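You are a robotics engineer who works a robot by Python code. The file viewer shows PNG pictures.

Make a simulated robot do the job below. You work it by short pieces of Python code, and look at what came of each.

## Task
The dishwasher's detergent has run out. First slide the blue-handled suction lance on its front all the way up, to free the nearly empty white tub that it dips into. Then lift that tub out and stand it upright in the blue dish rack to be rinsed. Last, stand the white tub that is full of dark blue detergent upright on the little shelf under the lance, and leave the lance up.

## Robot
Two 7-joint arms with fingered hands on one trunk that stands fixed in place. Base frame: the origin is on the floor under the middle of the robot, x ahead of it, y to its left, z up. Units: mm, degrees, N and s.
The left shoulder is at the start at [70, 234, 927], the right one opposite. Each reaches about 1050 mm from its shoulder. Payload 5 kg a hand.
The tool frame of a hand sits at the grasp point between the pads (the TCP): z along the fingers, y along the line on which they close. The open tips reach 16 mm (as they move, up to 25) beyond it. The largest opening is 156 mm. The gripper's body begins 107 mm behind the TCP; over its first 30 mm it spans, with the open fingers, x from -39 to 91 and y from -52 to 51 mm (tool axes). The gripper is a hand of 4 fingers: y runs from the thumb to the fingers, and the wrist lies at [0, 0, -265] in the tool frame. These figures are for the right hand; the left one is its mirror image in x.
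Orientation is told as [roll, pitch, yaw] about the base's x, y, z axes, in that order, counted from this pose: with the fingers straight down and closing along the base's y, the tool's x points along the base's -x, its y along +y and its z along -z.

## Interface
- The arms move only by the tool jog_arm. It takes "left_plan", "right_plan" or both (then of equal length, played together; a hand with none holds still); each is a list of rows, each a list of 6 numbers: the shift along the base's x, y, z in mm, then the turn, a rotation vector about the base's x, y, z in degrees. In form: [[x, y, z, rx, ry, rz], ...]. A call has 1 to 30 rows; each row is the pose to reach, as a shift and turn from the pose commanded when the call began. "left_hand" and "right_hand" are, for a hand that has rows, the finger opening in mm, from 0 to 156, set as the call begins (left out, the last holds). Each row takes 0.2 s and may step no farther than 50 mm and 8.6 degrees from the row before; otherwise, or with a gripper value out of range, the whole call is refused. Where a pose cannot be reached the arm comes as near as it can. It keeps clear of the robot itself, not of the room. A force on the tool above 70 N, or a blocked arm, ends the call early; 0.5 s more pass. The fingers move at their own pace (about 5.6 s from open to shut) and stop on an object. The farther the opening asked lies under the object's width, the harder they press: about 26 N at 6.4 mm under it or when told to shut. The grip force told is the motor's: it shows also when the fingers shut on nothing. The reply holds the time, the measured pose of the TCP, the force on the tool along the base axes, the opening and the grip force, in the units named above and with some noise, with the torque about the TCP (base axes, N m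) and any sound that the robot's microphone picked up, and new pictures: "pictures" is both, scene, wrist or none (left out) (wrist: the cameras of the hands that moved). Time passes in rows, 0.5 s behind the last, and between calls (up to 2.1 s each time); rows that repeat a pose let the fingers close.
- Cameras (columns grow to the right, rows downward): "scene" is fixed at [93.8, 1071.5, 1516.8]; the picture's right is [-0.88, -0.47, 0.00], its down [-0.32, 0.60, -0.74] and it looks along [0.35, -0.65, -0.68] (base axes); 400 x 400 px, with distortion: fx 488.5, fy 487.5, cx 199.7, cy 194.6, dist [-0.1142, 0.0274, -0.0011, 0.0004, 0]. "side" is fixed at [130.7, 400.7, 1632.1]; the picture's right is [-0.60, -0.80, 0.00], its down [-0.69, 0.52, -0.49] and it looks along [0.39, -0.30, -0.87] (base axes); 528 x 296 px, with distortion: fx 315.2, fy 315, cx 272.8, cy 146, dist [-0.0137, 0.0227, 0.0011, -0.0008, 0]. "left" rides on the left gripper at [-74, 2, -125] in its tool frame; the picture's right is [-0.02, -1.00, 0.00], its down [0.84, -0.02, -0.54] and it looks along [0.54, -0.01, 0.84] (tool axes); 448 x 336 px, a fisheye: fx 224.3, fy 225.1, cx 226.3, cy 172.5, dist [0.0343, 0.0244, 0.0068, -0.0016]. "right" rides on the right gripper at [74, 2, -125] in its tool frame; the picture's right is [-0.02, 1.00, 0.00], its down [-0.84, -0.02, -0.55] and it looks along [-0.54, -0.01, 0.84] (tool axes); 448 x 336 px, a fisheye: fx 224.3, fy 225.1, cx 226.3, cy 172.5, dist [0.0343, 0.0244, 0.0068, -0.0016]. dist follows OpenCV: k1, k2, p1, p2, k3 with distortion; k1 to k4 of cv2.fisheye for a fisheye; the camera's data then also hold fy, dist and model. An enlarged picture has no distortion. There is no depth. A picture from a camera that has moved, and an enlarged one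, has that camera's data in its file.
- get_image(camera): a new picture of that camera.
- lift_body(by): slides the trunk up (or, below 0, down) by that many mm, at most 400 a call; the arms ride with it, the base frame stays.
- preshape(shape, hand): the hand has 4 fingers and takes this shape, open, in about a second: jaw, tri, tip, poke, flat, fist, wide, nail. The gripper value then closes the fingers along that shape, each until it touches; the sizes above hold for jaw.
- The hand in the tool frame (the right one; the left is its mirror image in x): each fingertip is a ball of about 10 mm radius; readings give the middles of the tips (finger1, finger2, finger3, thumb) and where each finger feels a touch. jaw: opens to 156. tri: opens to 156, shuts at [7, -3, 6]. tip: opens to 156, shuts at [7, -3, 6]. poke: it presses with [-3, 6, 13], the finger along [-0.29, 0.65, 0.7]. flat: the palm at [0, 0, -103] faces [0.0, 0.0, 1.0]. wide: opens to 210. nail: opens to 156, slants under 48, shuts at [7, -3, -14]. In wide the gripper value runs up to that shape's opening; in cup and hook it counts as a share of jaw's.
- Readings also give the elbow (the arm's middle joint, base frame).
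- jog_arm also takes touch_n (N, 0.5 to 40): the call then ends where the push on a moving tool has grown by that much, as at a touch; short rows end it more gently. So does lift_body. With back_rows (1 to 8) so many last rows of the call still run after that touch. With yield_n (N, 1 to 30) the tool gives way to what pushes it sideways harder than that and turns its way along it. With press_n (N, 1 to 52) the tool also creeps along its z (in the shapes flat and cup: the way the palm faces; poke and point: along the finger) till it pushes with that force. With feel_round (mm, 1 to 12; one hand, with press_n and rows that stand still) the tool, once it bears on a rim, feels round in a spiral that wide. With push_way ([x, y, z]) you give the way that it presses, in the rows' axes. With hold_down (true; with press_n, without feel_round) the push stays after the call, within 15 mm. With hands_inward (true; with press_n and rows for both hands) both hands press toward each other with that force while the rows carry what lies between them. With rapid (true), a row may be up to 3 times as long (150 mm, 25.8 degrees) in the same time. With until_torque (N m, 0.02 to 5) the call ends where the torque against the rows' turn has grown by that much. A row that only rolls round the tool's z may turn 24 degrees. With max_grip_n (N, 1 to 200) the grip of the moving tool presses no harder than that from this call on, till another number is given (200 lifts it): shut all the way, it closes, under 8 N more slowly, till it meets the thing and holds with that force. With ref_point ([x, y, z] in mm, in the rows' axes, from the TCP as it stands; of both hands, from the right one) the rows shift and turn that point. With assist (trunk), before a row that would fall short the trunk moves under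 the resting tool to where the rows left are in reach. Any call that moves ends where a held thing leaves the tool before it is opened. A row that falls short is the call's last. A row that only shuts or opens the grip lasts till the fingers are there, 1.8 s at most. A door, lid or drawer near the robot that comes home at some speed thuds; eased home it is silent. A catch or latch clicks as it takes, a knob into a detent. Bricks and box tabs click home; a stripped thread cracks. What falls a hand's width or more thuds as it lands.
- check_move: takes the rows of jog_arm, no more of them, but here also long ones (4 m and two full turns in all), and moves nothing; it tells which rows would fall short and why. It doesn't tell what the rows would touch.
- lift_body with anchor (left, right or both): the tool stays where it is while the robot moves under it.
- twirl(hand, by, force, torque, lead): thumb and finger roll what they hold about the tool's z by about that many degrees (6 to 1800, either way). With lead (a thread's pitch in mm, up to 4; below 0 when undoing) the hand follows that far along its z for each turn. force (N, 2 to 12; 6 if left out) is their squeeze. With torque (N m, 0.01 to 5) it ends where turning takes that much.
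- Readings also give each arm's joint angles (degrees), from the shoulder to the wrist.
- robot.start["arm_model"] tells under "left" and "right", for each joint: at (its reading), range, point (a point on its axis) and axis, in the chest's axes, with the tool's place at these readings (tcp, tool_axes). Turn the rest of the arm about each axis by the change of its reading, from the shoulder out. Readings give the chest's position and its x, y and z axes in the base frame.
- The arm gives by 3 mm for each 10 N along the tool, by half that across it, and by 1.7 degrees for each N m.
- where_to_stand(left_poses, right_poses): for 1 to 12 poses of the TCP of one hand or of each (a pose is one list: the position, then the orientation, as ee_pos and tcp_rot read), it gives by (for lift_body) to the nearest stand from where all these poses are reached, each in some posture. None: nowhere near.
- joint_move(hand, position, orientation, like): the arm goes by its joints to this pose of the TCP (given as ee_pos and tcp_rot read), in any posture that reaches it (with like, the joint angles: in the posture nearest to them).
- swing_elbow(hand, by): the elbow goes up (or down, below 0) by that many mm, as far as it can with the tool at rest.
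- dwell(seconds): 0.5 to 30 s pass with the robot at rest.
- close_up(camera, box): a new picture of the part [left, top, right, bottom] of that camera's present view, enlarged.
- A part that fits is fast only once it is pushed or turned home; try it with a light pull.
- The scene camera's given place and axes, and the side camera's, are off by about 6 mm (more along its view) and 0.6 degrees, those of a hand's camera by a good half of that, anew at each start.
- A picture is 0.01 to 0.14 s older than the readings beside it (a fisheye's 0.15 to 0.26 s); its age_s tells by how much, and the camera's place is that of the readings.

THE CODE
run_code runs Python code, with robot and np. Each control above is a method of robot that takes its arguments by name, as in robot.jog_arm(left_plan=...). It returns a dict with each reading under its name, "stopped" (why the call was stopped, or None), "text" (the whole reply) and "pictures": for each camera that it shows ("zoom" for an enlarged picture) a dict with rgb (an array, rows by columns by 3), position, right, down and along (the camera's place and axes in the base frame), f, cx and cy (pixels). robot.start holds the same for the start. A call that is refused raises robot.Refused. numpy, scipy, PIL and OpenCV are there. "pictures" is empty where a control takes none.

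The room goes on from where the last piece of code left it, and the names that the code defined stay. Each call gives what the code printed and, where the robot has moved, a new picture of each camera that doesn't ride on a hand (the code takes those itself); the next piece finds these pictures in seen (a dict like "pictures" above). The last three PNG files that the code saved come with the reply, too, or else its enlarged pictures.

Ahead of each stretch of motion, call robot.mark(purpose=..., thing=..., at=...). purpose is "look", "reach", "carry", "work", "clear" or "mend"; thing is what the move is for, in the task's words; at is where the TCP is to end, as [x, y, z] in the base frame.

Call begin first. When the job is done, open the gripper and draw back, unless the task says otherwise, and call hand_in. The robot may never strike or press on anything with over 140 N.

Request:
begin()

```text
The code runs in /workdir/runs/start0.
time_s: 0.0
left_ee_pos: [424.0, 325.7, 1086.2]
left_tcp_rot: [0.0, -0.1, -0.1]
left_contact_force: [-0.6, -0.8, 0.3]
left_ft_torque: [-0.01, -0.03, 0.0]
left_width: 156.0
left_grasp_force: 0.0
left_shape: jaw
left_fingertips: [[-21.9, 87.6, 6.8], [22.4, 88.1, 5.2], [21.4, -88.1, 6.6], [-22.1, -88.6, 6.1]]
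left_joint angles: [4.4, 129.4, 26.7, 91.7, -45.4, 113.3, -70.3]
left_elbow: [80.1, 495.6, 1162.9]
right_ee_pos: [452.3, 7.1, 1124.8]
right_tcp_rot: [0.0, 0.0, 0.2]
right_contact_force: [0.2, -0.9, 0.0]
right_ft_torque: [0.03, -0.02, -0.01]
right_width: 156.0
right_grasp_force: 0.0
right_shape: jaw
right_fingertips: [[21.6, 86.6, 5.9], [-22.2, 86.0, 6.2], [-21.9, -87.6, 6.2], [22.1, -86.3, 6.1]]
right_joint angles: [140.0, 22.3, -82.9, 85.2, 138.3, -115.2, -12.6]
right_elbow: [283.3, -335.6, 1187.8]
trunk travel left (down, up): [-313.0, 627.0]
chest position: [0.4, -0.0, 926.7]
chest axes: [[1.0, 0.0, -0.0001], [0.0, 1.0, -0.0001], [0.0001, 0.0001, 1.0]]
at 0 s; pictures: scene, side
```

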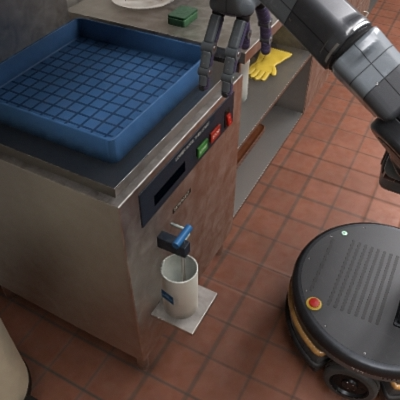

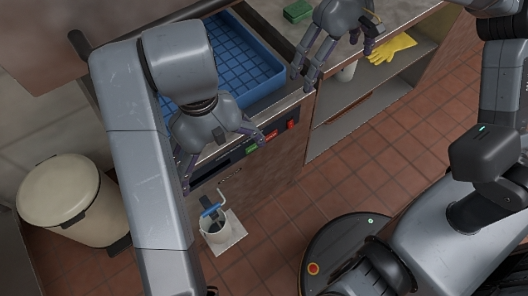

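```python
import numpy as np, cv2
from PIL import Image
print(robot.start.keys())
print(robot.start['arm_model'])
for k,v in robot.start['pictures'].items():
    print(k,{a:b for a,b in v.items() if a!='rgb'})
def save(p,name,scale=1):
    im=Image.fromarray(np.asarray(p['rgb']).astype('uint8'))
    if scale!=1: im=im.resize((int(im.width*scale),int(im.height*scale)),Image.LANCZOS)
    im.save(name)
r=robot.close_up(camera='scene',box=[130,200,250,340]); z1=r['pictures']['zoom']; save(z1,'z1.png'); print({a:b for a,b in z1.items() if a!='rgb'}, z1['rgb'].shape)
r=robot.get_image(camera='left'); L0=r['pictures']['left']; save(L0,'l0.png',2);print({a:b for a,b in L0.items() if a!='rgb'})
r=robot.get_image(camera='right'); R0=r['pictures']['right']; save(R0,'r0.png',2);print({a:b for a,b in R0.items() if a!='rgb'})
```

```text
dict_keys(['stopped', 'text', 'time_s', 'left_ee_pos', 'left_tcp_rot', 'left_contact_force', 'left_ft_torque', 'left_width', 'left_grasp_force', 'left_shape', 'left_fingertips', 'left_joint angles', 'left_elbow', 'right_ee_pos', 'right_tcp_rot', 'right_contact_force', 'right_ft_torque', 'right_width', 'right_grasp_force', 'right_shape', 'right_fingertips', 'right_joint angles', 'right_elbow', 'trunk travel left (down, up)', 'chest position', 'chest axes', 'pictures', 'arm_model'])
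{'left': {'at': [4.38, 129.39, 26.75, 91.74, -45.39, 113.3, -70.34], 'range': [[-66.0, 170.0], [-23.0, 147.0], [-147.0, 147.0], [2.0, 144.0], [-164.0, 164.0], [-115.0, 115.0], [-172.0, 172.0]], 'point': [[69.9, 156.9, 0.1], [69.9, 233.5, 0.1], [64.8, 314.9, 66.8], [81.2, 495.6, 236.1], [197.5, 478.9, 310.8], [423.2, 326.3, 424.5], [423.2, 326.3, 369.5]], 'axis': [[0.0, -1.0, -0.0001], [0.9971, 0.0, 0.0764], [0.0485, -0.7728, -0.6328], [0.5015, 0.5668, -0.6537], [-0.8649, 0.309, -0.3956], [0.3363, 0.9417, 0.0002], [-0.0001, -0.0002, 1.0]], 'slides': [False, False, False, False, False, False, False], 'tcp': [423.2, 326.3, 159.8], 'tool_axes': [[-1.0, -0.0001, -0.0001], [-0.0001, 1.0, 0.0002], [0.0001, 0.0002, -1.0]]}, 'right': {'at': [140.03, 22.26, -82.91, 85.23, 138.31, -115.17, -12.56], 'range': [[-66.0, 170.0], [-23.0, 147.0], [-147.0, 147.0], [2.0, 144.0], [-164.0, 164.0], [-115.0, 115.0], [-172.0, 172.0]], 'point': [[69.9, -157.1, 0.1], [69.9, -233.7, 0.1], [132.6, -273.7, 74.8], [283.6, -336.7, 261.3], [329.1, -232.1, 341.0], [451.6, 7.1, 463.3], [451.7, 7.1, 408.3]], 'axis': [[0.0, -1.0, -0.0001], [0.7664, 0.0001, -0.6424], [0.5945, -0.3789, 0.7092], [-0.7906, -0.1143, 0.6016], [0.1958, 0.8837, 0.4252], [0.9763, -0.2166, 0.0006], [0.0006, -0.0002, -1.0]], 'slides': [False, False, False, False, False, False, False], 'tcp': [451.8, 7.1, 198.7], 'tool_axes': [[-1.0, -0.0009, -0.0006], [-0.0009, 1.0, -0.0002], [0.0006, -0.0002, -1.0]]}}
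scene {'position': array([  93.8, 1071.5, 1516.8]), 'right': array([-0.8827, -0.4699,  0.    ]), 'down': array([-0.3172,  0.5958, -0.7378]), 'along': array([ 0.3467, -0.6513, -0.675 ]), 'f': 488.5, 'cx': 199.7, 'cy': 194.6, 'fy': 487.5, 'dist': array([-0.1142,  0.0274, -0.0011,  0.0004,  0.    ]), 'model': 'radial', 'age_s': 0.119}
right {'position': array([ 378.5,    9.1, 1247.8]), 'right': array([ 2.470e-02,  9.997e-01, -5.000e-04]), 'down': array([ 0.8384, -0.0204,  0.5447]), 'along': array([ 0.5445, -0.0138, -0.8387]), 'f': 224.3, 'cx': 226.3, 'cy': 172.5, 'fy': 225.1, 'dist': array([ 0.0343,  0.0244,  0.0068, -0.0016]), 'model': 'fisheye', 'age_s': 0.198}
left {'position': array([ 497.5,  327.8, 1211.1]), 'right': array([ 2.310e-02, -9.997e-01,  3.000e-04]), 'down': array([-0.839 , -0.0193,  0.5438]), 'along': array([-0.5437, -0.0128, -0.8392]), 'f': 224.3, 'cx': 226.3, 'cy': 172.5, 'fy': 225.1, 'dist': array([ 0.0343,  0.0244,  0.0068, -0.0016]), 'model': 'fisheye', 'age_s': 0.166}
side {'position': array([ 130.7,  400.7, 1632.1]), 'right': array([-0.6014, -0.799 ,  0.    ]), 'down': array([-0.695 ,  0.5231, -0.4933]), 'along': array([ 0.3941, -0.2966, -0.8699]), 'f': 315.2, 'cx': 272.8, 'cy': 146.0, 'fy': 315.0, 'dist': array([-0.0137,  0.0227,  0.0011, -0.0008,  0.    ]), 'model': 'radial', 'age_s': 0.104}
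{'position': array([  93.8, 1071.5, 1516.8]), 'right': array([-0.8827, -0.4699,  0.    ]), 'down': array([-0.3172,  0.5958, -0.7378]), 'along': array([ 0.3467, -0.6513, -0.675 ]), 'f': 1373.1, 'cx': 227.6, 'cy': -15.3, 'age_s': 0.119} (400, 400, 3)
{'position': array([ 497.5,  327.8, 1211.1]), 'right': array([ 2.310e-02, -9.997e-01,  3.000e-04]), 'down': array([-0.839 , -0.0193,  0.5438]), 'along': array([-0.5437, -0.0128, -0.8392]), 'f': 224.3, 'cx': 226.3, 'cy': 172.5, 'fy': 225.1, 'dist': array([ 0.0343,  0.0244,  0.0068, -0.0016]), 'model': 'fisheye', 'age_s': 0.166}
{'position': array([ 378.5,    9.1, 1247.8]), 'right': array([ 2.470e-02,  9.997e-01, -5.000e-04]), 'down': array([ 0.8384, -0.0204,  0.5447]), 'along': array([ 0.5445, -0.0138, -0.8387]), 'f': 224.3, 'cx': 226.3, 'cy': 172.5, 'fy': 225.1, 'dist': array([ 0.0343,  0.0244,  0.0068, -0.0016]), 'model': 'fisheye', 'age_s': 0.198}
at 0 s; pictures: z1.png, l0.png, r0.png
```

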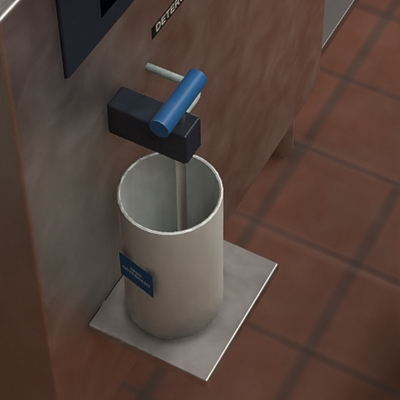

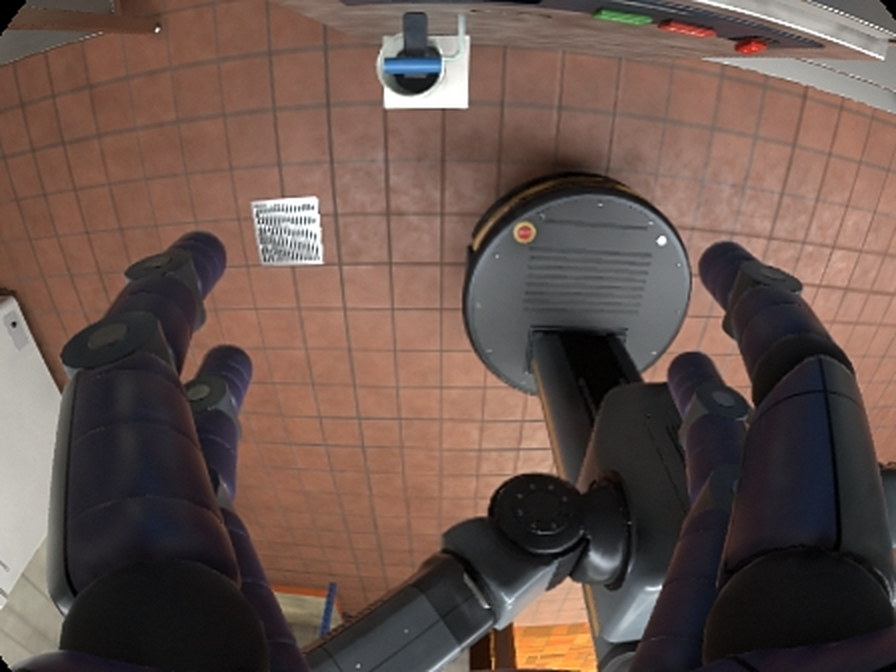

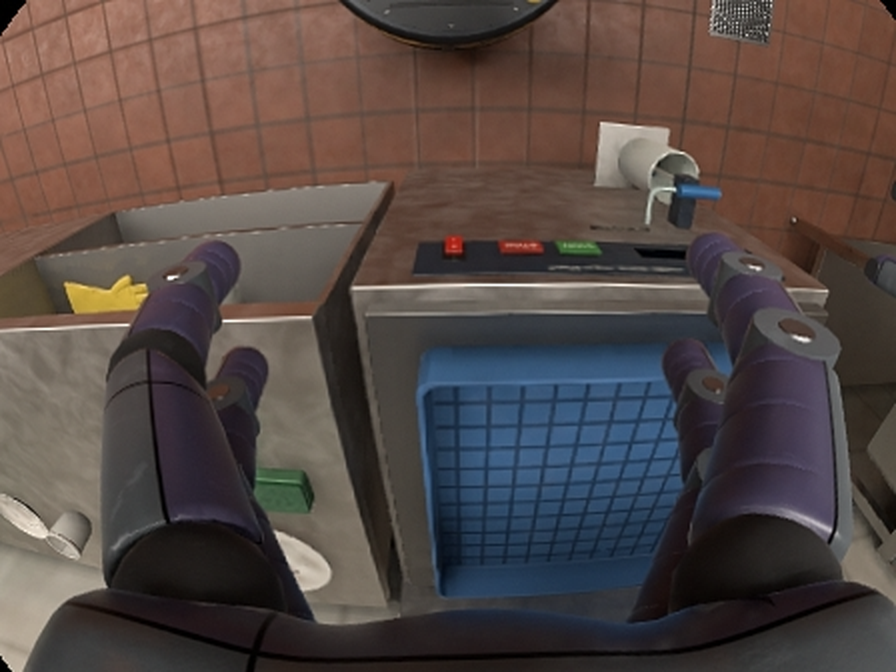

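```python
S=robot.start['pictures']
def zoom(cam,box,name,scale=2):
    r=robot.close_up(camera=cam,box=box); z=r['pictures']['zoom']; save(z,name,scale); return z
z2=zoom('side',[300,10,440,120],'z2.png')
z3=zoom('scene',[210,30,310,130],'z3.png')
z4=zoom('side',[180,180,260,260],'z4.png')
print(z2['rgb'].shape,z3['rgb'].shape,z4['rgb'].shape)
```

```text
(296, 528, 3) (400, 400, 3) (296, 528, 3)
at 0 s; pictures: z2.png, z3.png, z4.png
```

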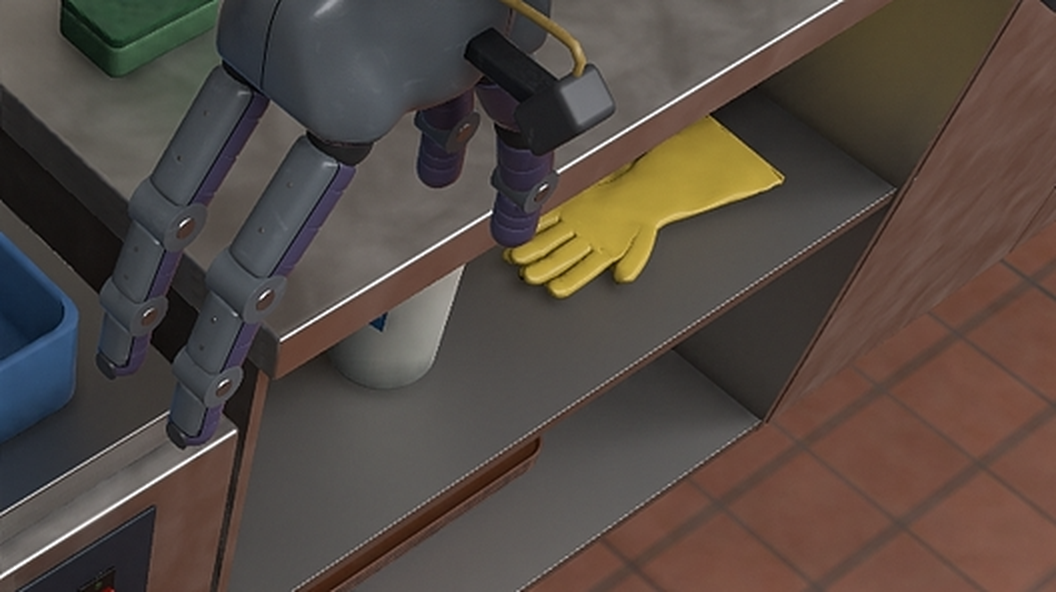

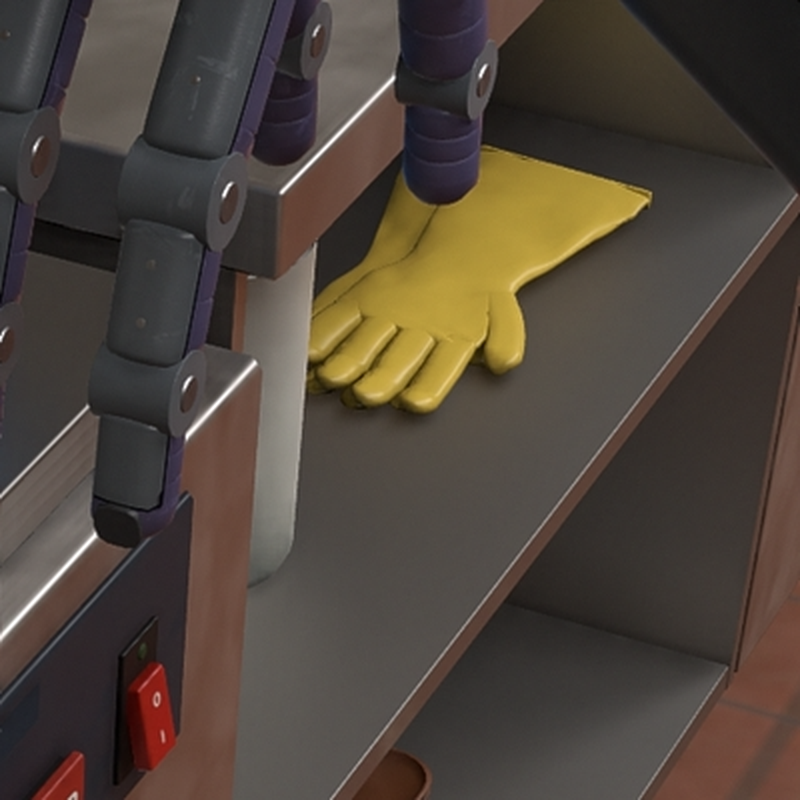

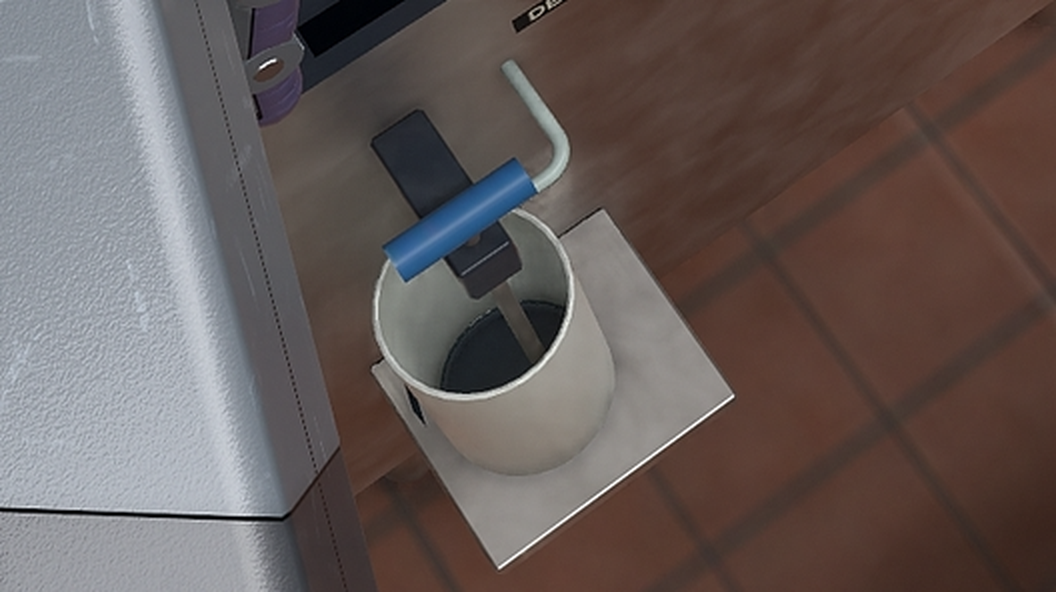

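```python
def ray(p,u,v):
    f=p['f']; fy=p.get('fy',f)
    K=np.array([[f,0,p['cx']],[0,fy,p['cy']],[0,0,1]])
    m=p.get('model')
    if m=='fisheye':
        x=(u-p['cx'])/f;y=(v-p['cy'])/fy; td=np.hypot(x,y); k=p['dist']; t=td
        for i in range(30):
            t-= (t*(1+k[0]*t**2+k[1]*t**4+k[2]*t**6+k[3]*t**8)-td)/(1+3*k[0]*t**2+5*k[1]*t**4+7*k[2]*t**6+9*k[3]*t**8)
        d=np.array([np.sin(t)*x/td,np.sin(t)*y/td,np.cos(t)])
    elif m=='radial':
        q=cv2.undistortPoints(np.array([[[u,v]]],float),K,np.array(p['dist'],float))[0,0]; d=np.array([q[0],q[1],1])
    else: d=np.array([(u-p['cx'])/f,(v-p['cy'])/fy,1])
    d=d[0]*np.array(p['right'])+d[1]*np.array(p['down'])+d[2]*np.array(p['along'])
    return np.array(p['position'],float),d/np.linalg.norm(d)
def proj(p,X):
    X=np.atleast_2d(np.array(X,float))-p['position']
    c=np.stack([X@p['right'],X@p['down'],X@p['along']],1)
    f=p['f']; fy=p.get('fy',f); m=p.get('model')
    if m=='fisheye':
        r=np.hypot(c[:,0],c[:,1]); t=np.arctan2(r,c[:,2]);k=p['dist']; td=t*(1+k[0]*t**2+k[1]*t**4+k[2]*t**6+k[3]*t**8)
        x=td*c[:,0]/r;y=td*c[:,1]/r
    else:
        x=c[:,0]/c[:,2];y=c[:,1]/c[:,2]
        if m=='radial':
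            k=p['dist'];r2=x*x+y*y;s=1+k[0]*r2+k[1]*r2**2+k[4]*r2**3
            x,y=x*s+2*k[2]*x*y+k[3]*(r2+2*x*x), y*s+k[2]*(r2+2*y*y)+2*k[3]*x*y
    return np.stack([f*x+p['cx'],fy*y+p['cy']],1)
def tri(*obs):
    A=np.zeros((3,3));b=np.zeros(3);rs=[]
    for p,u,v in obs:
        o,d=ray(p,u,v);M=np.eye(3)-np.outer(d,d);A+=M;b+=M@o;rs.append((o,M))
    X=np.linalg.solve(A,b)
    return X.round(1),[round(float(np.linalg.norm(M@(X-o))),1) for o,M in rs]
def hit(p,u,v,ax,val):
    o,d=ray(p,u,v); return (o+d*(val-o[ax])/d[ax]).round(1)
z5=zoom('right',[285,50,375,125],'z5.png')
z6=zoom('left',[170,0,250,60],'z6.png')
z7=zoom('scene',[140,210,230,340],'z7.png')
print(z5['rgb'].shape,z6['rgb'].shape,z7['rgb'].shape)
```

```text
(448, 448, 3) (448, 448, 3) (400, 400, 3)
at 0 s; pictures: z5.png, z6.png, z7.png
```

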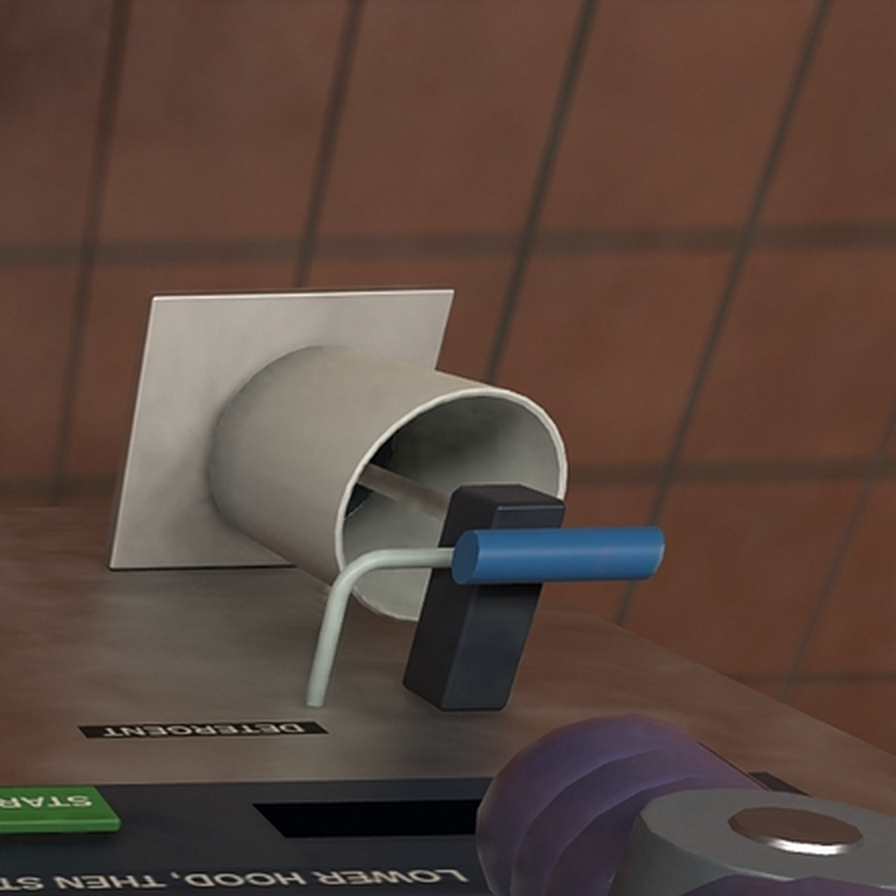

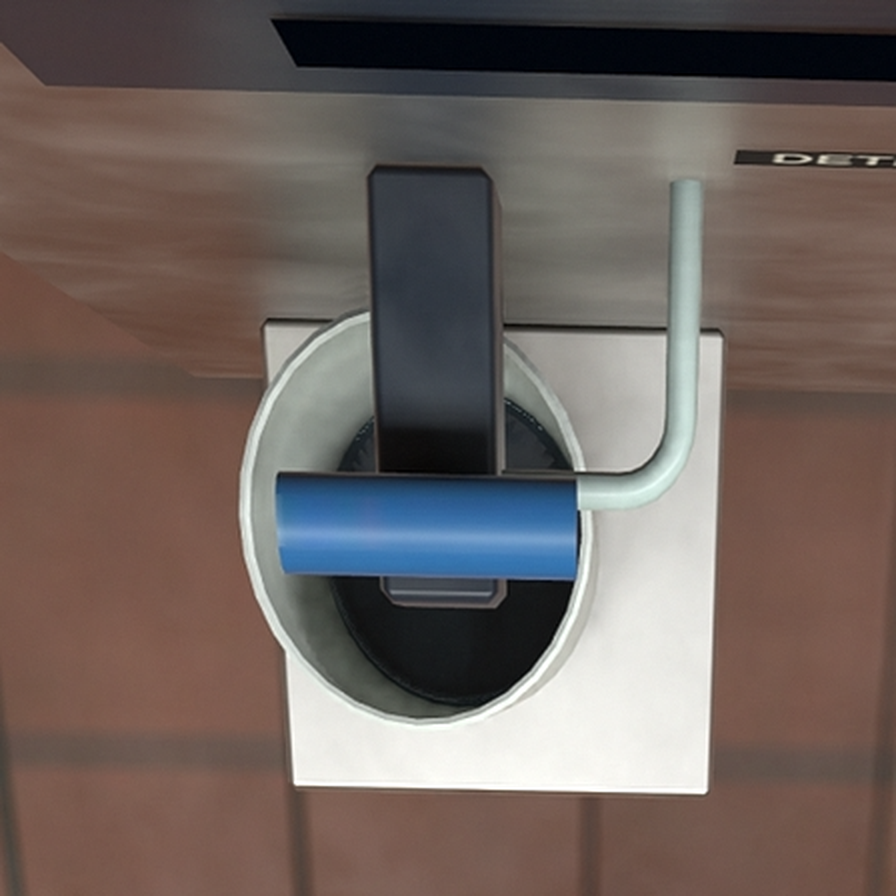

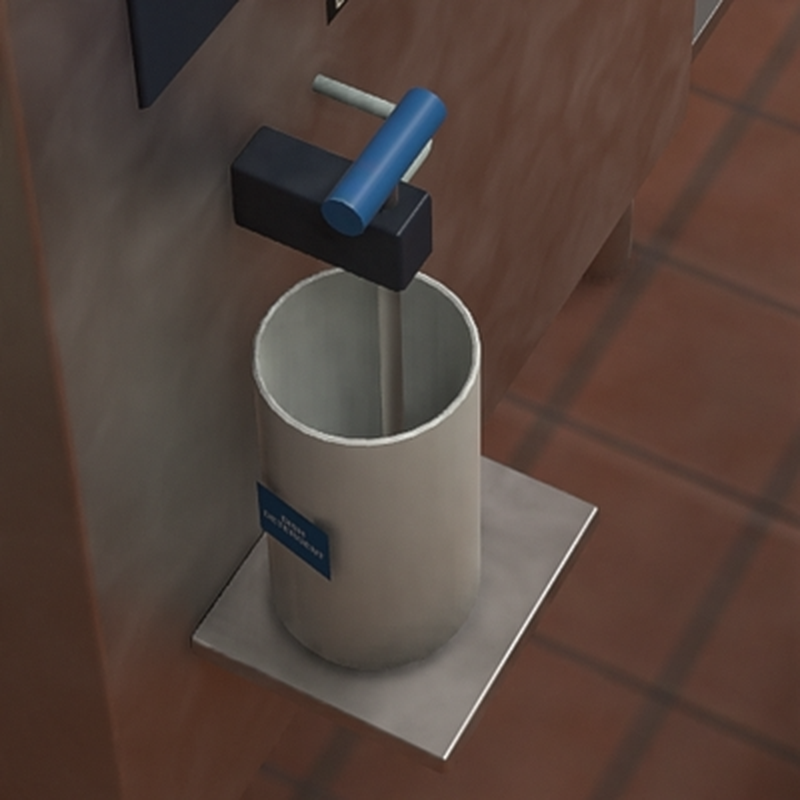

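```python
for z in (z4,z5,z6,z7): print({a:b for a,b in z.items() if a!='rgb'})
def T(*obs): return tri(*[(p,(u+.5)/2-.5,(v+.5)/2-.5) for p,u,v in obs])
def H(p,u,v,ax,val): return hit(p,(u+.5)/2-.5,(v+.5)/2-.5,ax,val)
print('shelf front left',T((z4,499,568),(z5,453,291),(z6,295,786),(z7,445,758)))
print('shelf front right',T((z4,734,395),(z5,154,297),(z6,708,793),(z7,597,508)))
print('shelf back right',T((z4,604,209),(z5,111,568),(z6,722,334)))
print('shelf back left',T((z4,373,367),(z6,265,323),(z7,193,637)))
print('handle left end',T((z4,396,263),(z5,655,553),(z6,281,523),(z7,343,217)))
print('handle right end',T((z4,525,177),(z5,466,558),(z6,578,528),(z7,427,106)))
print('bracket top back left',T((z4,372,141),(z5,508,709),(z6,371,168),(z7,232,165)))
print('bracket top back right',T((z4,419,109),(z5,442,711),(z6,490,169),(z7,264,126)))
print('bracket top front left',T((z4,463,277),(z5,564,506),(z6,386,594),(z7,399,236)))
print('bracket top front right',T((z4,511,243),(z5,498,507),(z6,497,597),(z7,430,194)))
print('bracket bottom front left',T((z4,476,299),(z5,522,486),(z7,402,292)))
print('hose wall',T((z4,508,64),(z5,315,704),(z6,686,181),(z7,316,83)))
```

```text
{'position': array([ 130.7,  400.7, 1632.1]), 'right': array([-0.6014, -0.799 ,  0.    ]), 'down': array([-0.695 ,  0.5231, -0.4933]), 'along': array([ 0.3941, -0.2966, -0.8699]), 'f': 1164.8, 'cx': 458.9, 'cy': -125.7, 'age_s': 0.104}
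{'position': array([ 378.5,    9.1, 1247.8]), 'right': array([ 2.470e-02,  9.997e-01, -5.000e-04]), 'down': array([ 0.8384, -0.0204,  0.5447]), 'along': array([ 0.5445, -0.0138, -0.8387]), 'f': 785.9, 'cx': -213.0, 'cy': 580.6, 'age_s': 0.198}
{'position': array([ 497.5,  327.8, 1211.1]), 'right': array([ 2.310e-02, -9.997e-01,  3.000e-04]), 'down': array([-0.839 , -0.0193,  0.5438]), 'along': array([-0.5437, -0.0128, -0.8392]), 'f': 1024.9, 'cx': 316.6, 'cy': 984.4, 'age_s': 0.166}
{'position': array([  93.8, 1071.5, 1516.8]), 'right': array([-0.8827, -0.4699,  0.    ]), 'down': array([-0.3172,  0.5958, -0.7378]), 'along': array([ 0.3467, -0.6513, -0.675 ]), 'f': 1477.5, 'cx': 245.1, 'cy': -46.6, 'age_s': 0.119}
shelf front left (array([450.1, 446.3, 346.4]), [7.4, 3.2, 4.1, 2.2])
shelf front right (array([449.9, 295.4, 348.6]), [7.5, 3.0, 4.3, 1.7])
shelf back right (array([580.1, 294.6, 355. ]), [7.4, 1.0, 6.5])
shelf back left (array([582.5, 445.5, 344.6]), [7.2, 6.3, 1.2])
handle left end (array([516.1, 405.4, 633. ]), [7.0, 2.4, 4.7, 2.2])
handle right end (array([516.3, 337.2, 631.8]), [5.3, 1.8, 4.8, 1.7])
bracket top back left (array([582.3, 384. , 607.8]), [6.4, 1.4, 5.0, 1.3])
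bracket top back right (array([582.9, 357.9, 606.6]), [5.7, 1.4, 4.7, 1.3])
bracket top front left (array([503.6, 383.8, 605. ]), [6.4, 2.0, 5.3, 1.6])
bracket top front right (array([503.5, 357.7, 605.4]), [5.9, 2.3, 4.3, 1.8])
bracket bottom front left (array([502.1, 382.2, 571.1]), [4.7, 3.6, 2.4])
hose wall (array([584.2, 312.7, 590.5]), [7.0, 1.4, 5.5, 0.9])
at 0 s; pictures: none, as the robot has not moved
```

```python
z8=zoom('scene',[0,0,240,240],'z8.png')
z9=zoom('right',[140,80,320,230],'z9.png')
z10=zoom('side',[200,0,400,170],'z10.png')
```

```text
at 0 s; pictures: z8.png, z9.png, z10.png
```

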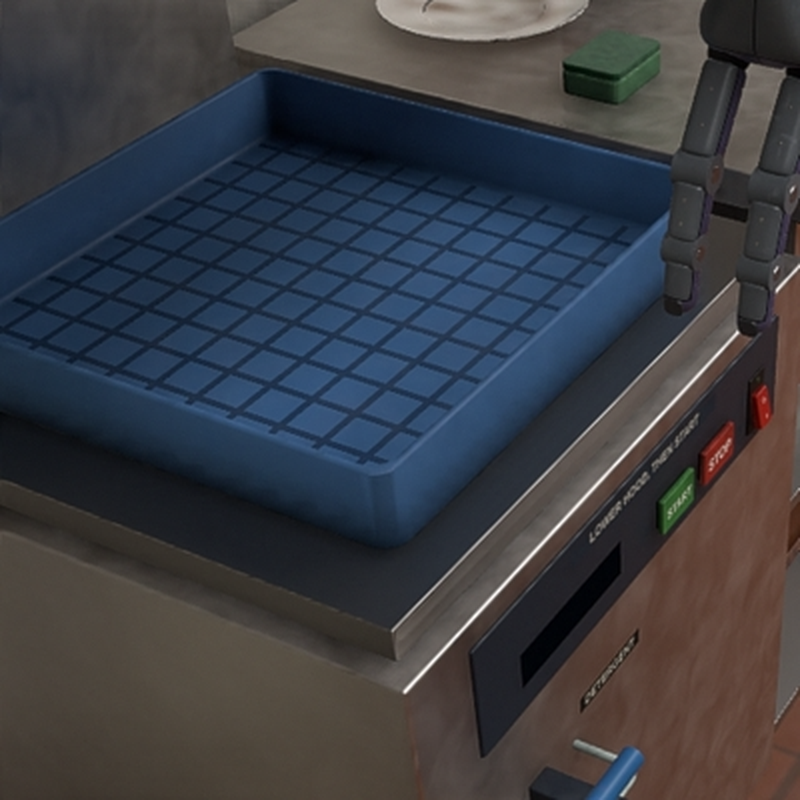

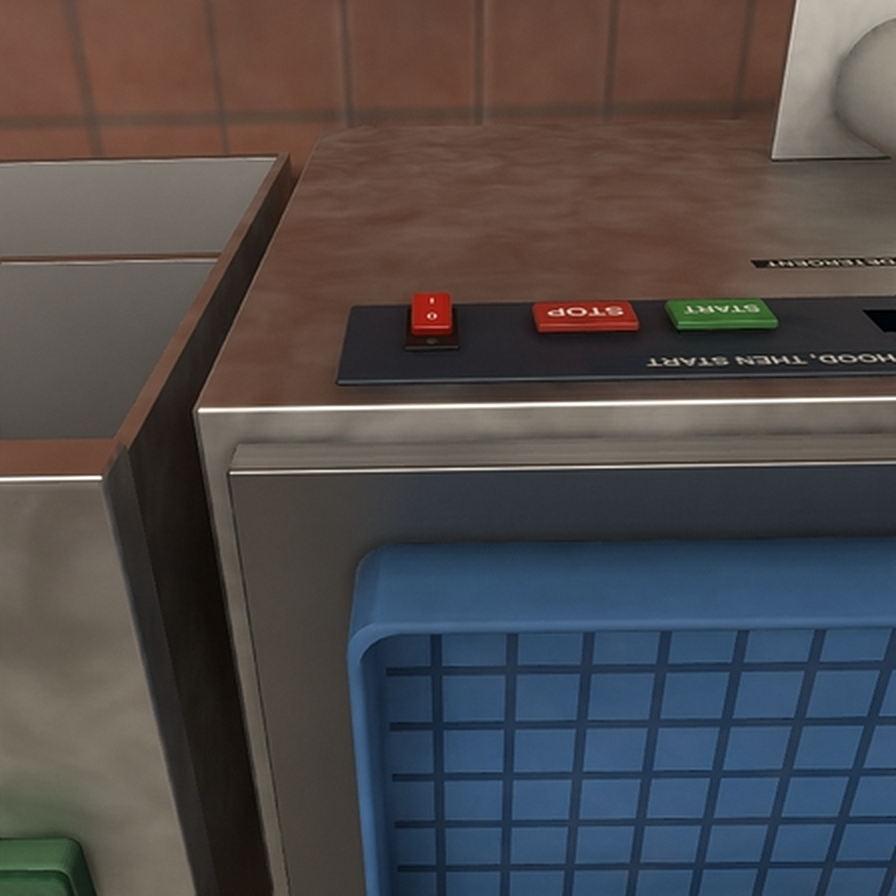

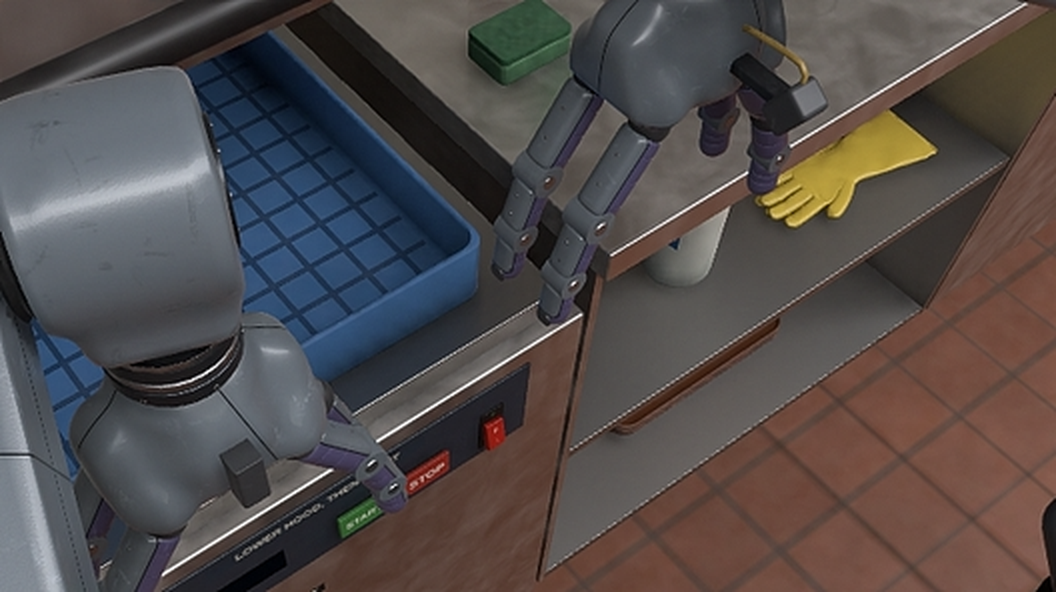

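```python
z11=zoom('right',[80,80,200,180],'z11.png')
z12=zoom('right',[0,220,80,300],'z12.png')
z13=zoom('side',[0,0,260,200],'z13.png')
```

```text
at 0 s; pictures: z11.png, z12.png, z13.png
```

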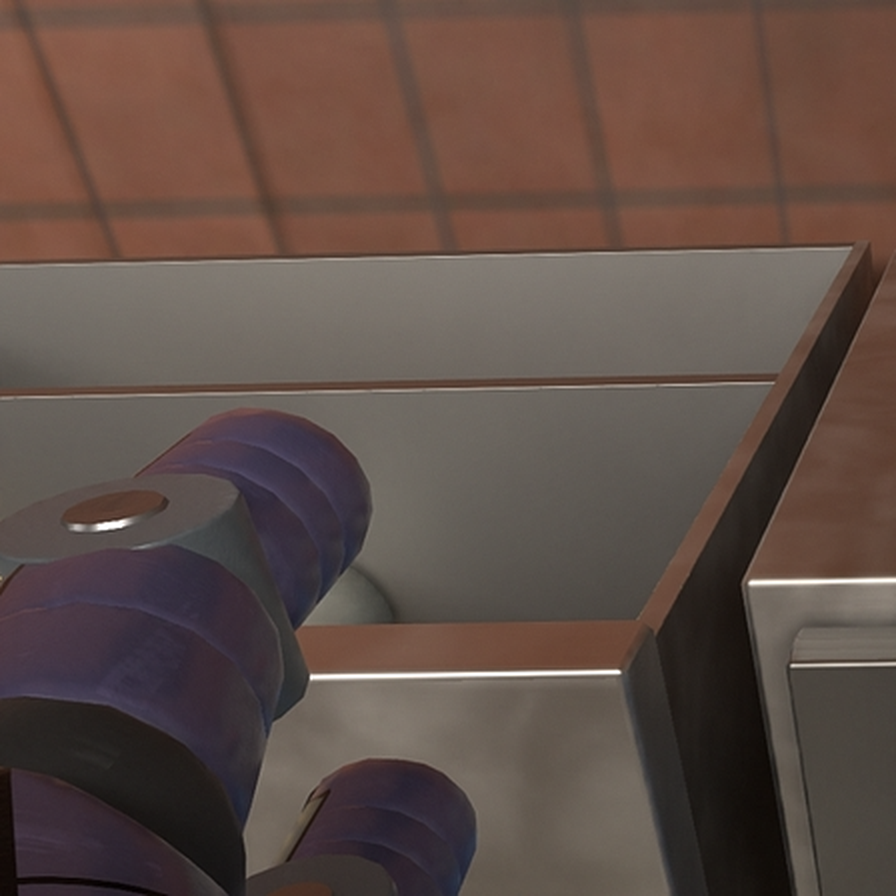

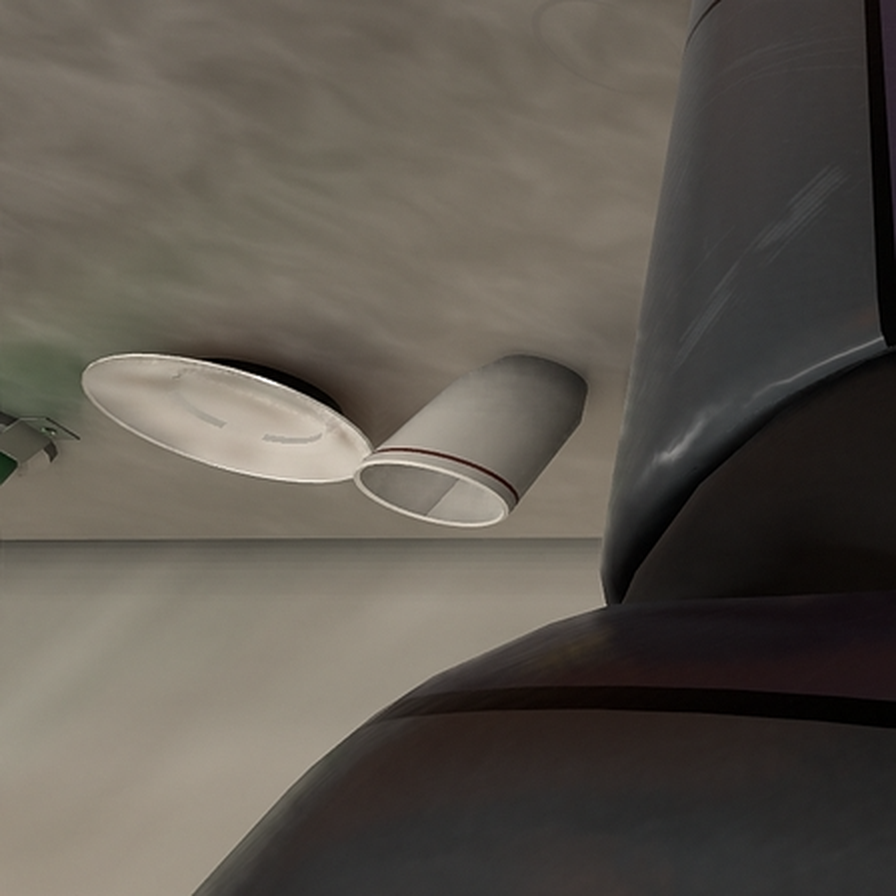

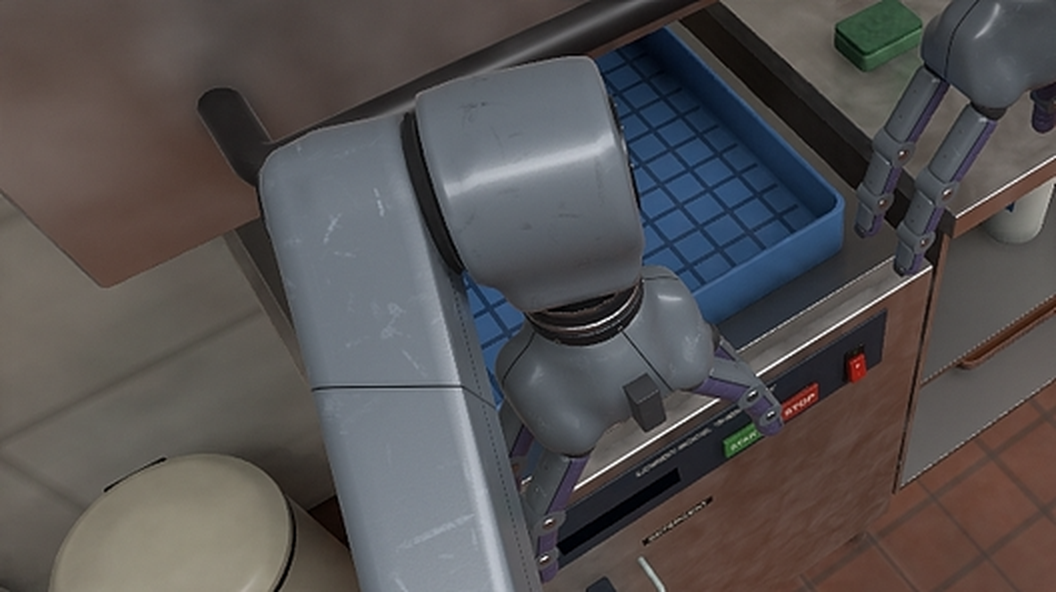

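```python
from scipy.optimize import least_squares
from scipy.spatial.transform import Rotation as Rot
cam_of={}
for z,c in ((z1,'scene'),(z2,'side'),(z3,'scene'),(z4,'side'),(z5,'right'),(z6,'left'),(z7,'scene'),(z8,'scene'),(z9,'right'),(z10,'side'),(z11,'right'),(z12,'right'),(z13,'side')): z['cam']=c
pts={
'sh_fl':[(z4,499,568),(z5,453,291),(z6,295,786),(z7,445,758)],
'sh_fr':[(z4,734,395),(z5,154,297),(z6,708,793),(z7,597,508)],
'sh_br':[(z4,604,209),(z5,111,568),(z6,722,334)],
'sh_bl':[(z4,373,367),(z6,265,323),(z7,193,637)],
'h_l':[(z4,396,263),(z5,655,553),(z6,281,523),(z7,343,217)],
'h_r':[(z4,525,177),(z5,466,558),(z6,578,528),(z7,427,106)],
'b_bl':[(z4,372,141),(z5,508,709),(z6,371,168),(z7,232,165)],
'b_br':[(z4,419,109),(z5,442,711),(z6,490,169),(z7,264,126)],
'b_fl':[(z4,463,277),(z5,564,506),(z6,386,594),(z7,399,236)],
'b_fr':[(z4,511,243),(z5,498,507),(z6,497,597),(z7,430,194)],
'hose':[(z4,508,64),(z5,315,704),(z6,686,181),(z7,316,83)],
'dw_tr':[(z2,236,430),(z3,258,361),(z9,197,410),(z11,748,582)],
'ct_tl':[(z2,279,342),(z3,281,193),(z9,102,478),(z11,620,673)],
'ct_bl':[(z2,275,377),(z3,276,277),(z11,638,620)],
'panel_tr':[(z2,155,506),(z3,190,494),(z9,337,382)],
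'panel_br':[(z10,523,427),(z9,351,306)],
'mid_r':[(z2,895,189),(z3,797,195)],
'low_r':[(z2,760,423),(z3,726,668)],
'rack_br':[(z8,263,70),(z10,270,32)],
'rack_fr':[(z9,358,637),(z10,476,240)],
'start_tl':[(z8,669,509),(z9,778,320),(z10,340,519)],
'lab_tr':[(z8,638,629),(z5,87,738),(z13,711,497)],
'lab_bl':[(z8,581,712),(z5,316,722),(z6,735,164),(z4,517,32)],
}
cams=['scene','side','left','right']
sig={'scene':(6,.6),'side':(6,.6),'left':(3.5,.35),'right':(3.5,.35)}
def adj(p,c):
    q=dict(p);R=Rot.from_rotvec(np.radians(c[3:])).as_matrix()
    q['position']=p['position']+c[:3]
    for k in('right','down','along'): q[k]=R@p[k]
    return q
names=list(pts)
X0=np.concatenate([np.zeros(24)]+[T(*pts[n])[0] for n in names])
def res(x):
    C={c:x[6*i:6*i+6] for i,c in enumerate(cams)};r=[]
    for c in cams: r+=list(C[c][:3]/sig[c][0]*1.5)+list(C[c][3:]/sig[c][1]*1.5)
    P={n:x[24+3*i:27+3*i] for i,n in enumerate(names)}
    for n in names:
        for p,u,v in pts[n]:
            r+=list((proj(adj(p,C[p['cam']]),P[n])[0]-[(u+.5)/2-.5,(v+.5)/2-.5])/1.0)
    for a,b in (('sh_fl','sh_fr'),('sh_fl','sh_bl'),('sh_fl','sh_br'),('h_l','h_r')): r.append((P[a][2]-P[b][2])/1.)
    r.append((P['panel_tr'][0]-P['panel_br'][0])/1.);r.append((P['panel_tr'][1]-P['panel_br'][1])/1.)
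    r.append((P['mid_r'][1]-P['low_r'][1])/1.)
    return np.array(r)
sol=least_squares(res,X0,loss='soft_l1')
CC={c:sol.x[6*i:6*i+6] for i,c in enumerate(cams)}
for c in cams: print(c,CC[c].round(2))
for i,n in enumerate(names): print(n,sol.x[24+3*i:27+3*i].round(1), T(*[(adj(p,CC[p['cam']]),u,v) for p,u,v in pts[n]])[1])
A=lambda p:adj(p,CC[p['cam']])
```

```text
scene [10.29 -0.37  0.06  0.39  0.39 -0.09]
side [-0.4   2.39 -0.49  0.42 -0.03  0.26]
left [-4.29  1.37 -2.83 -0.04 -0.3  -0.16]
right [ 1.   -2.66  3.52 -0.1   0.02  0.41]
sh_fl [451.  452.4 335. ] [0.5, 0.5, 0.9, 0.3]
sh_fr [451.3 299.9 335.1] [0.6, 0.2, 0.3, 0.1]
sh_br [584.5 300.3 335. ] [0.2, 0.2, 0.3]
sh_bl [584.4 452.8 335.3] [0.5, 0.3, 0.2]
h_l [517.6 411.2 624.5] [1.1, 0.8, 0.3, 0.6]
h_r [518.  342.1 623.8] [1.2, 0.5, 0.4, 0.6]
b_bl [584.6 389.7 599.2] [0.3, 0.2, 0.4, 0.0]
b_br [585.3 363.2 597.6] [0.6, 0.1, 0.6, 0.3]
b_fl [505.  389.5 596.7] [0.7, 0.7, 0.7, 0.4]
b_fr [504.9 362.9 596.8] [0.5, 0.4, 0.5, 0.0]
hose [586.7 317.9 580.8] [0.4, 0.1, 0.4, 0.2]
dw_tr [ 587.6 -108.4  813.5] [0.3, 0.4, 0.1, 0.3]
ct_tl [ 596.7 -142.6  862.9] [0.4, 0.2, 0.1, 0.3]
ct_bl [ 597.1 -146.2  827.1] [0.7, 0.8, 1.4]
panel_tr [583.6 -43.  792.8] [0.4, 0.3, 0.1]
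panel_br [583.6 -43.1 685.2] [0.5, 0.5]
mid_r [  623.6 -1016.1   469.9] [0.3, 0.3]
low_r [  617.3 -1016.    139.4] [0.4, 0.4]
rack_br [1246.4 -176.4  827.8] [41.3, 41.3]
rack_fr [654.  -29.7 905.9] [1.0, 1.0]
start_tl [574.3 186.3 741.9] [4.5, 1.2, 3.8]
lab_tr [586.3 209.8 621.6] [0.6, 0.7, 1.1]
lab_bl [585.7 307.7 608.2] [0.5, 0.6, 0.4, 0.3]
at 0 s; pictures: none, as the robot has not moved
```

```python
del pts['rack_br'],pts['start_tl']
names=list(pts)
X0=np.concatenate([np.zeros(24)]+[T(*pts[n])[0] for n in names])
sol=least_squares(res,X0,loss='soft_l1')
CC={c:sol.x[6*i:6*i+6] for i,c in enumerate(cams)}
for c in cams: print(c,CC[c].round(2))
PP={n:sol.x[24+3*i:27+3*i].round(1) for i,n in enumerate(names)}
for n in names: print(n,PP[n], T(*[(adj(p,CC[p['cam']]),u,v) for p,u,v in pts[n]])[1])
rim=[(z4,374,308),(z4,460,402),(z4,574,285),(z4,540,363),(z4,398,372),(z4,548,226),
(z5,567,465),(z5,490,388),(z5,336,540),(z5,400,425),(z5,380,611),(z5,352,478),
(z6,240,510),(z6,435,725),(z6,594,535),(z6,300,352),(z6,310,675),(z6,550,390),(z6,550,665),
(z7,254,360),(z7,481,355),(z7,365,445),(z7,290,420),(z7,445,415),(z7,290,288),(z7,450,293)]
def rr(x): return [np.hypot(*(H(A(p),u,v,2,x[2])[:2]-x[:2]))-x[3] for p,u,v in rim]
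def H(p,u,v,ax,val):
    o,d=ray(p,(u+.5)/2-.5,(v+.5)/2-.5); return o+d*(val-o[ax])/d[ax]
s=least_squares(rr,[516,375,520,50]);print(s.x,np.round(s.fun,1))
np.set_printoptions(precision=1,suppress=True)
zm=PP['mid_r'][2]
print('full tub base',[H(A(z2),u,v,2,zm) for u,v in((330,357),(350,380),(385,389),(415,381),(432,365))])
print([H(A(z11),u,v,2,zm) for u,v in((355,568),(380,590),(393,618))])
print('mid shelf edge',H(A(z2),300,587,2,zm),H(A(z11),770,382,2,zm),H(A(z11),10,398,2,zm))
print('hood corner', [H(A(z13),105,287,0,x) for x in (570,585,600,620)])
print('hood bar', [H(A(z13),220,95,0,x) for x in (570,585,600,620)])
print('dw top left',H(A(z8),405,692,2,PP['dw_tr'][2]))
print('deck',T((A(z9),231,472),(A(z3),204,349)), H(A(z8),393,657,2,PP['dw_tr'][2]),H(A(z9),237,445,2,PP['dw_tr'][2]))
zr=PP['rack_fr'][2]
print('rack',H(A(z8),383,474,2,zr),H(A(z8),263,70,2,zr))
```

```text
scene [ 4.99  1.11  0.12  0.26  0.18 -0.08]
side [ 0.77  0.24 -0.67  0.49  0.03  0.27]
left [-5.87  0.61 -2.25 -0.02 -0.32 -0.19]
right [ 0.91 -1.16  2.85 -0.11  0.05  0.44]
sh_fl [449.9 451.7 338.9] [0.4, 0.4, 0.9, 0.4]
sh_fr [450.2 299.7 339. ] [0.5, 0.2, 0.2, 0.1]
sh_br [582.8 300.1 338.8] [0.2, 0.2, 0.3]
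sh_bl [583.  452.1 339.1] [0.3, 0.3, 0.2]
h_l [516.2 410.4 627.2] [1.2, 0.9, 0.2, 0.7]
h_r [516.6 341.5 626.7] [1.0, 0.6, 0.4, 0.7]
b_bl [582.9 389.  602.2] [0.2, 0.3, 0.4, 0.1]
b_br [583.5 362.6 600.8] [0.6, 0.1, 0.6, 0.2]
b_fl [503.6 388.7 599.5] [0.5, 0.7, 0.8, 0.3]
b_fr [503.5 362.3 599.8] [0.4, 0.5, 0.5, 0.2]
hose [584.9 317.5 584.4] [0.5, 0.2, 0.4, 0.3]
dw_tr [ 583.8 -104.9  820. ] [0.2, 0.5, 0.2, 0.2]
ct_tl [ 592.2 -138.1  869.8] [0.5, 0.3, 0.1, 0.3]
ct_bl [ 592.8 -141.8  834.1] [0.6, 0.8, 1.3]
panel_tr [580.3 -40.7 798.5] [0.4, 0.4, 0.1]
panel_br [580.4 -40.8 691.8] [0.7, 0.7]
mid_r [ 615.8 -990.4  489.6] [0.4, 0.4]
low_r [ 610.7 -990.2  163.8] [0.7, 0.7]
rack_fr [650.4 -27.6 909.5] [1.2, 1.2]
lab_tr [584.3 209.7 625.7] [0.7, 0.7, 1.2]
lab_bl [583.9 307.2 611.6] [0.6, 0.7, 0.4, 0.2]
[521.27816279 388.67981765 515.13081519  48.36078257] [-0.1  1.6  0.3 -1.6  0.2  0.7 -0.2  0.1  0.4 -1.5 -1.3  0.4  0.3 -0.9
  0.8 -0.8 -0.5 -0.5  0.5 -0.1  0.8  1.1 -0.4 -0.3  1.  -0.3]
full tub base [array([ 780.9, -430.9,  489.6]), array([ 750.7, -427.1,  489.6]), array([ 724.8, -444.6,  489.6]), array([ 715.6, -471.8,  489.6]), array([ 720. , -496.4,  489.6])]
[array([ 727.5, -434.8,  489.6]), array([ 742.8, -423.6,  489.6]), array([ 762.5, -421. ,  489.6])]
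mid shelf edge [ 613.  -246.7  489.6] [ 615.  -160.7  489.6] [ 617.1 -602.5  489.6]
hood corner [array([ 570. ,  508.1, 1267.8]), array([ 585. ,  511.8, 1255.4]), array([ 600. ,  515.4, 1242.9]), array([ 620. ,  520.3, 1226.3])]
hood bar [array([ 570. ,  412.1, 1335.5]), array([ 585. ,  412.4, 1325.3]), array([ 600. ,  412.8, 1315.2]), array([ 620. ,  413.3, 1301.7])]
dw top left [580.7 519.2 820. ]
deck (array([605. , -90.9, 829.9]), [6.2, 6.2]) [606.4 495.9 820. ] [602.8 -88.5 820. ]
rack [648.1 429.9 909.5] [1124.5  -43.5  909.5]
at 0 s; pictures: none, as the robot has not moved
```

```python
R0m=np.diag([-1.,1,-1])
def Rof(rpy): return Rot.from_euler('xyz',rpy,degrees=True).as_matrix()@R0m
def rpy_of(R): return Rot.from_matrix(R@R0m.T).as_euler('xyz',degrees=True)
def frame(z,x):
    z=np.array(z,float);z/=np.linalg.norm(z);x=np.array(x,float);x-=z*(x@z);x/=np.linalg.norm(x);return np.stack([x,np.cross(z,x),z],1)
def dirv(yaw,down): 
    a,b=np.radians([yaw,down]);return np.array([np.cos(a)*np.cos(b),np.sin(a)*np.cos(b),-np.sin(b)])
cmd={h:(np.array(robot.start[h+'_ee_pos'],float),Rof(robot.start[h+'_tcp_rot'])) for h in('left','right')}
def row(h,p,R):
    p0,Rr=cmd[h]; return [float(v) for v in np.r_[np.array(p)-p0,Rot.from_matrix(R@Rr.T).as_rotvec(degrees=True)]]
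for sx in (1,-1):
  for down in (45,60):
    Rl=frame(dirv(0,down),[0,sx,0]); Rt=frame(dirv(0,15),[0,0,-1])
    hp=np.array([516,376,627.])
    W=[(hp-70*Rl[:,2],Rl),(hp,Rl),(hp+[0,0,100],Rl),(hp+[0,0,210],Rl),(hp+[0,0,210]-70*Rl[:,2],Rl),([400,389,490],Rt),([521,389,460],Rt),([400,389,475],Rt),([450,330,1070],Rt),([760,300,1070],Rt),([760,300,965],Rt)]
    r=robot.check_move(left_plan=[row('left',p,R) for p,R in W]); print(sx,down,r['text'])
print(r.keys())
print('base',T((adj(S['left'],CC['left']),524,232),(adj(S['scene'],CC['scene']),628,606),(adj(S['side'],CC['side']),626,538)), T((adj(S['left'],CC['left']),661,240),(adj(S['scene'],CC['scene']),690,466),(adj(S['side'],CC['side']),740,442)))
```

```text
1 45 left hand would fall short: row 1, 6, 9, 10, 11 (row 1: joint 4 at its end (1 is at the shoulder); short by 57.0 mm and 14.0 degrees; another posture of the arm reaches the last pose; with assist the robot looks for a place from which the rows are in reach)
left fingertips at the last pose, as now bent (base frame): [[771.0, 389.0, 985.0], [759.0, 389.0, 942.0], [759.0, 213.0, 943.0], [771.0, 213.0, 985.0]]
1 60 left hand would fall short: row 9, 10, 11 (row 9: joint 4 at its end (1 is at the shoulder); short by 413.0 mm and 0.0 degrees; another posture of the arm reaches the last pose; with assist the robot looks for a place from which the rows are in reach)
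left fingertips at the last pose, as now bent (base frame): [[771.0, 389.0, 985.0], [759.0, 389.0, 942.0], [759.0, 213.0, 943.0], [771.0, 213.0, 985.0]]
-1 45 left hand would fall short: row 6, 7, 8, 9, 10 (row 6: joint 4 at its end (1 is at the shoulder); short by 347.0 mm and 86.0 degrees; another posture of the arm reaches the last pose; with assist the robot looks for a place from which the rows are in reach)
left fingertips at the last pose, as now bent (base frame): [[771.0, 389.0, 985.0], [759.0, 389.0, 942.0], [759.0, 213.0, 943.0], [771.0, 213.0, 985.0]]
-1 60 left hand would fall short: row 6, 7, 8, 9, 10 (row 6: joint 4 at its end (1 is at the shoulder); short by 287.0 mm and 72.0 degrees; another posture of the arm reaches the last pose; with assist the robot looks for a place from which the rows are in reach)
left fingertips at the last pose, as now bent (base frame): [[771.0, 389.0, 985.0], [759.0, 389.0, 942.0], [759.0, 213.0, 943.0], [771.0, 213.0, 985.0]]
dict_keys(['stopped', 'text', 'left hand would fall short', 'left fingertips at the last pose, as now bent (base frame)', 'pictures'])
base (array([191.9, 168.3, 292. ]), [3.3, 2.4, 1.3]) (array([ 191.9, -153.8,  292.2]), [5.8, 6.5, 0.7])
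at 0 s; pictures: scene, side
```

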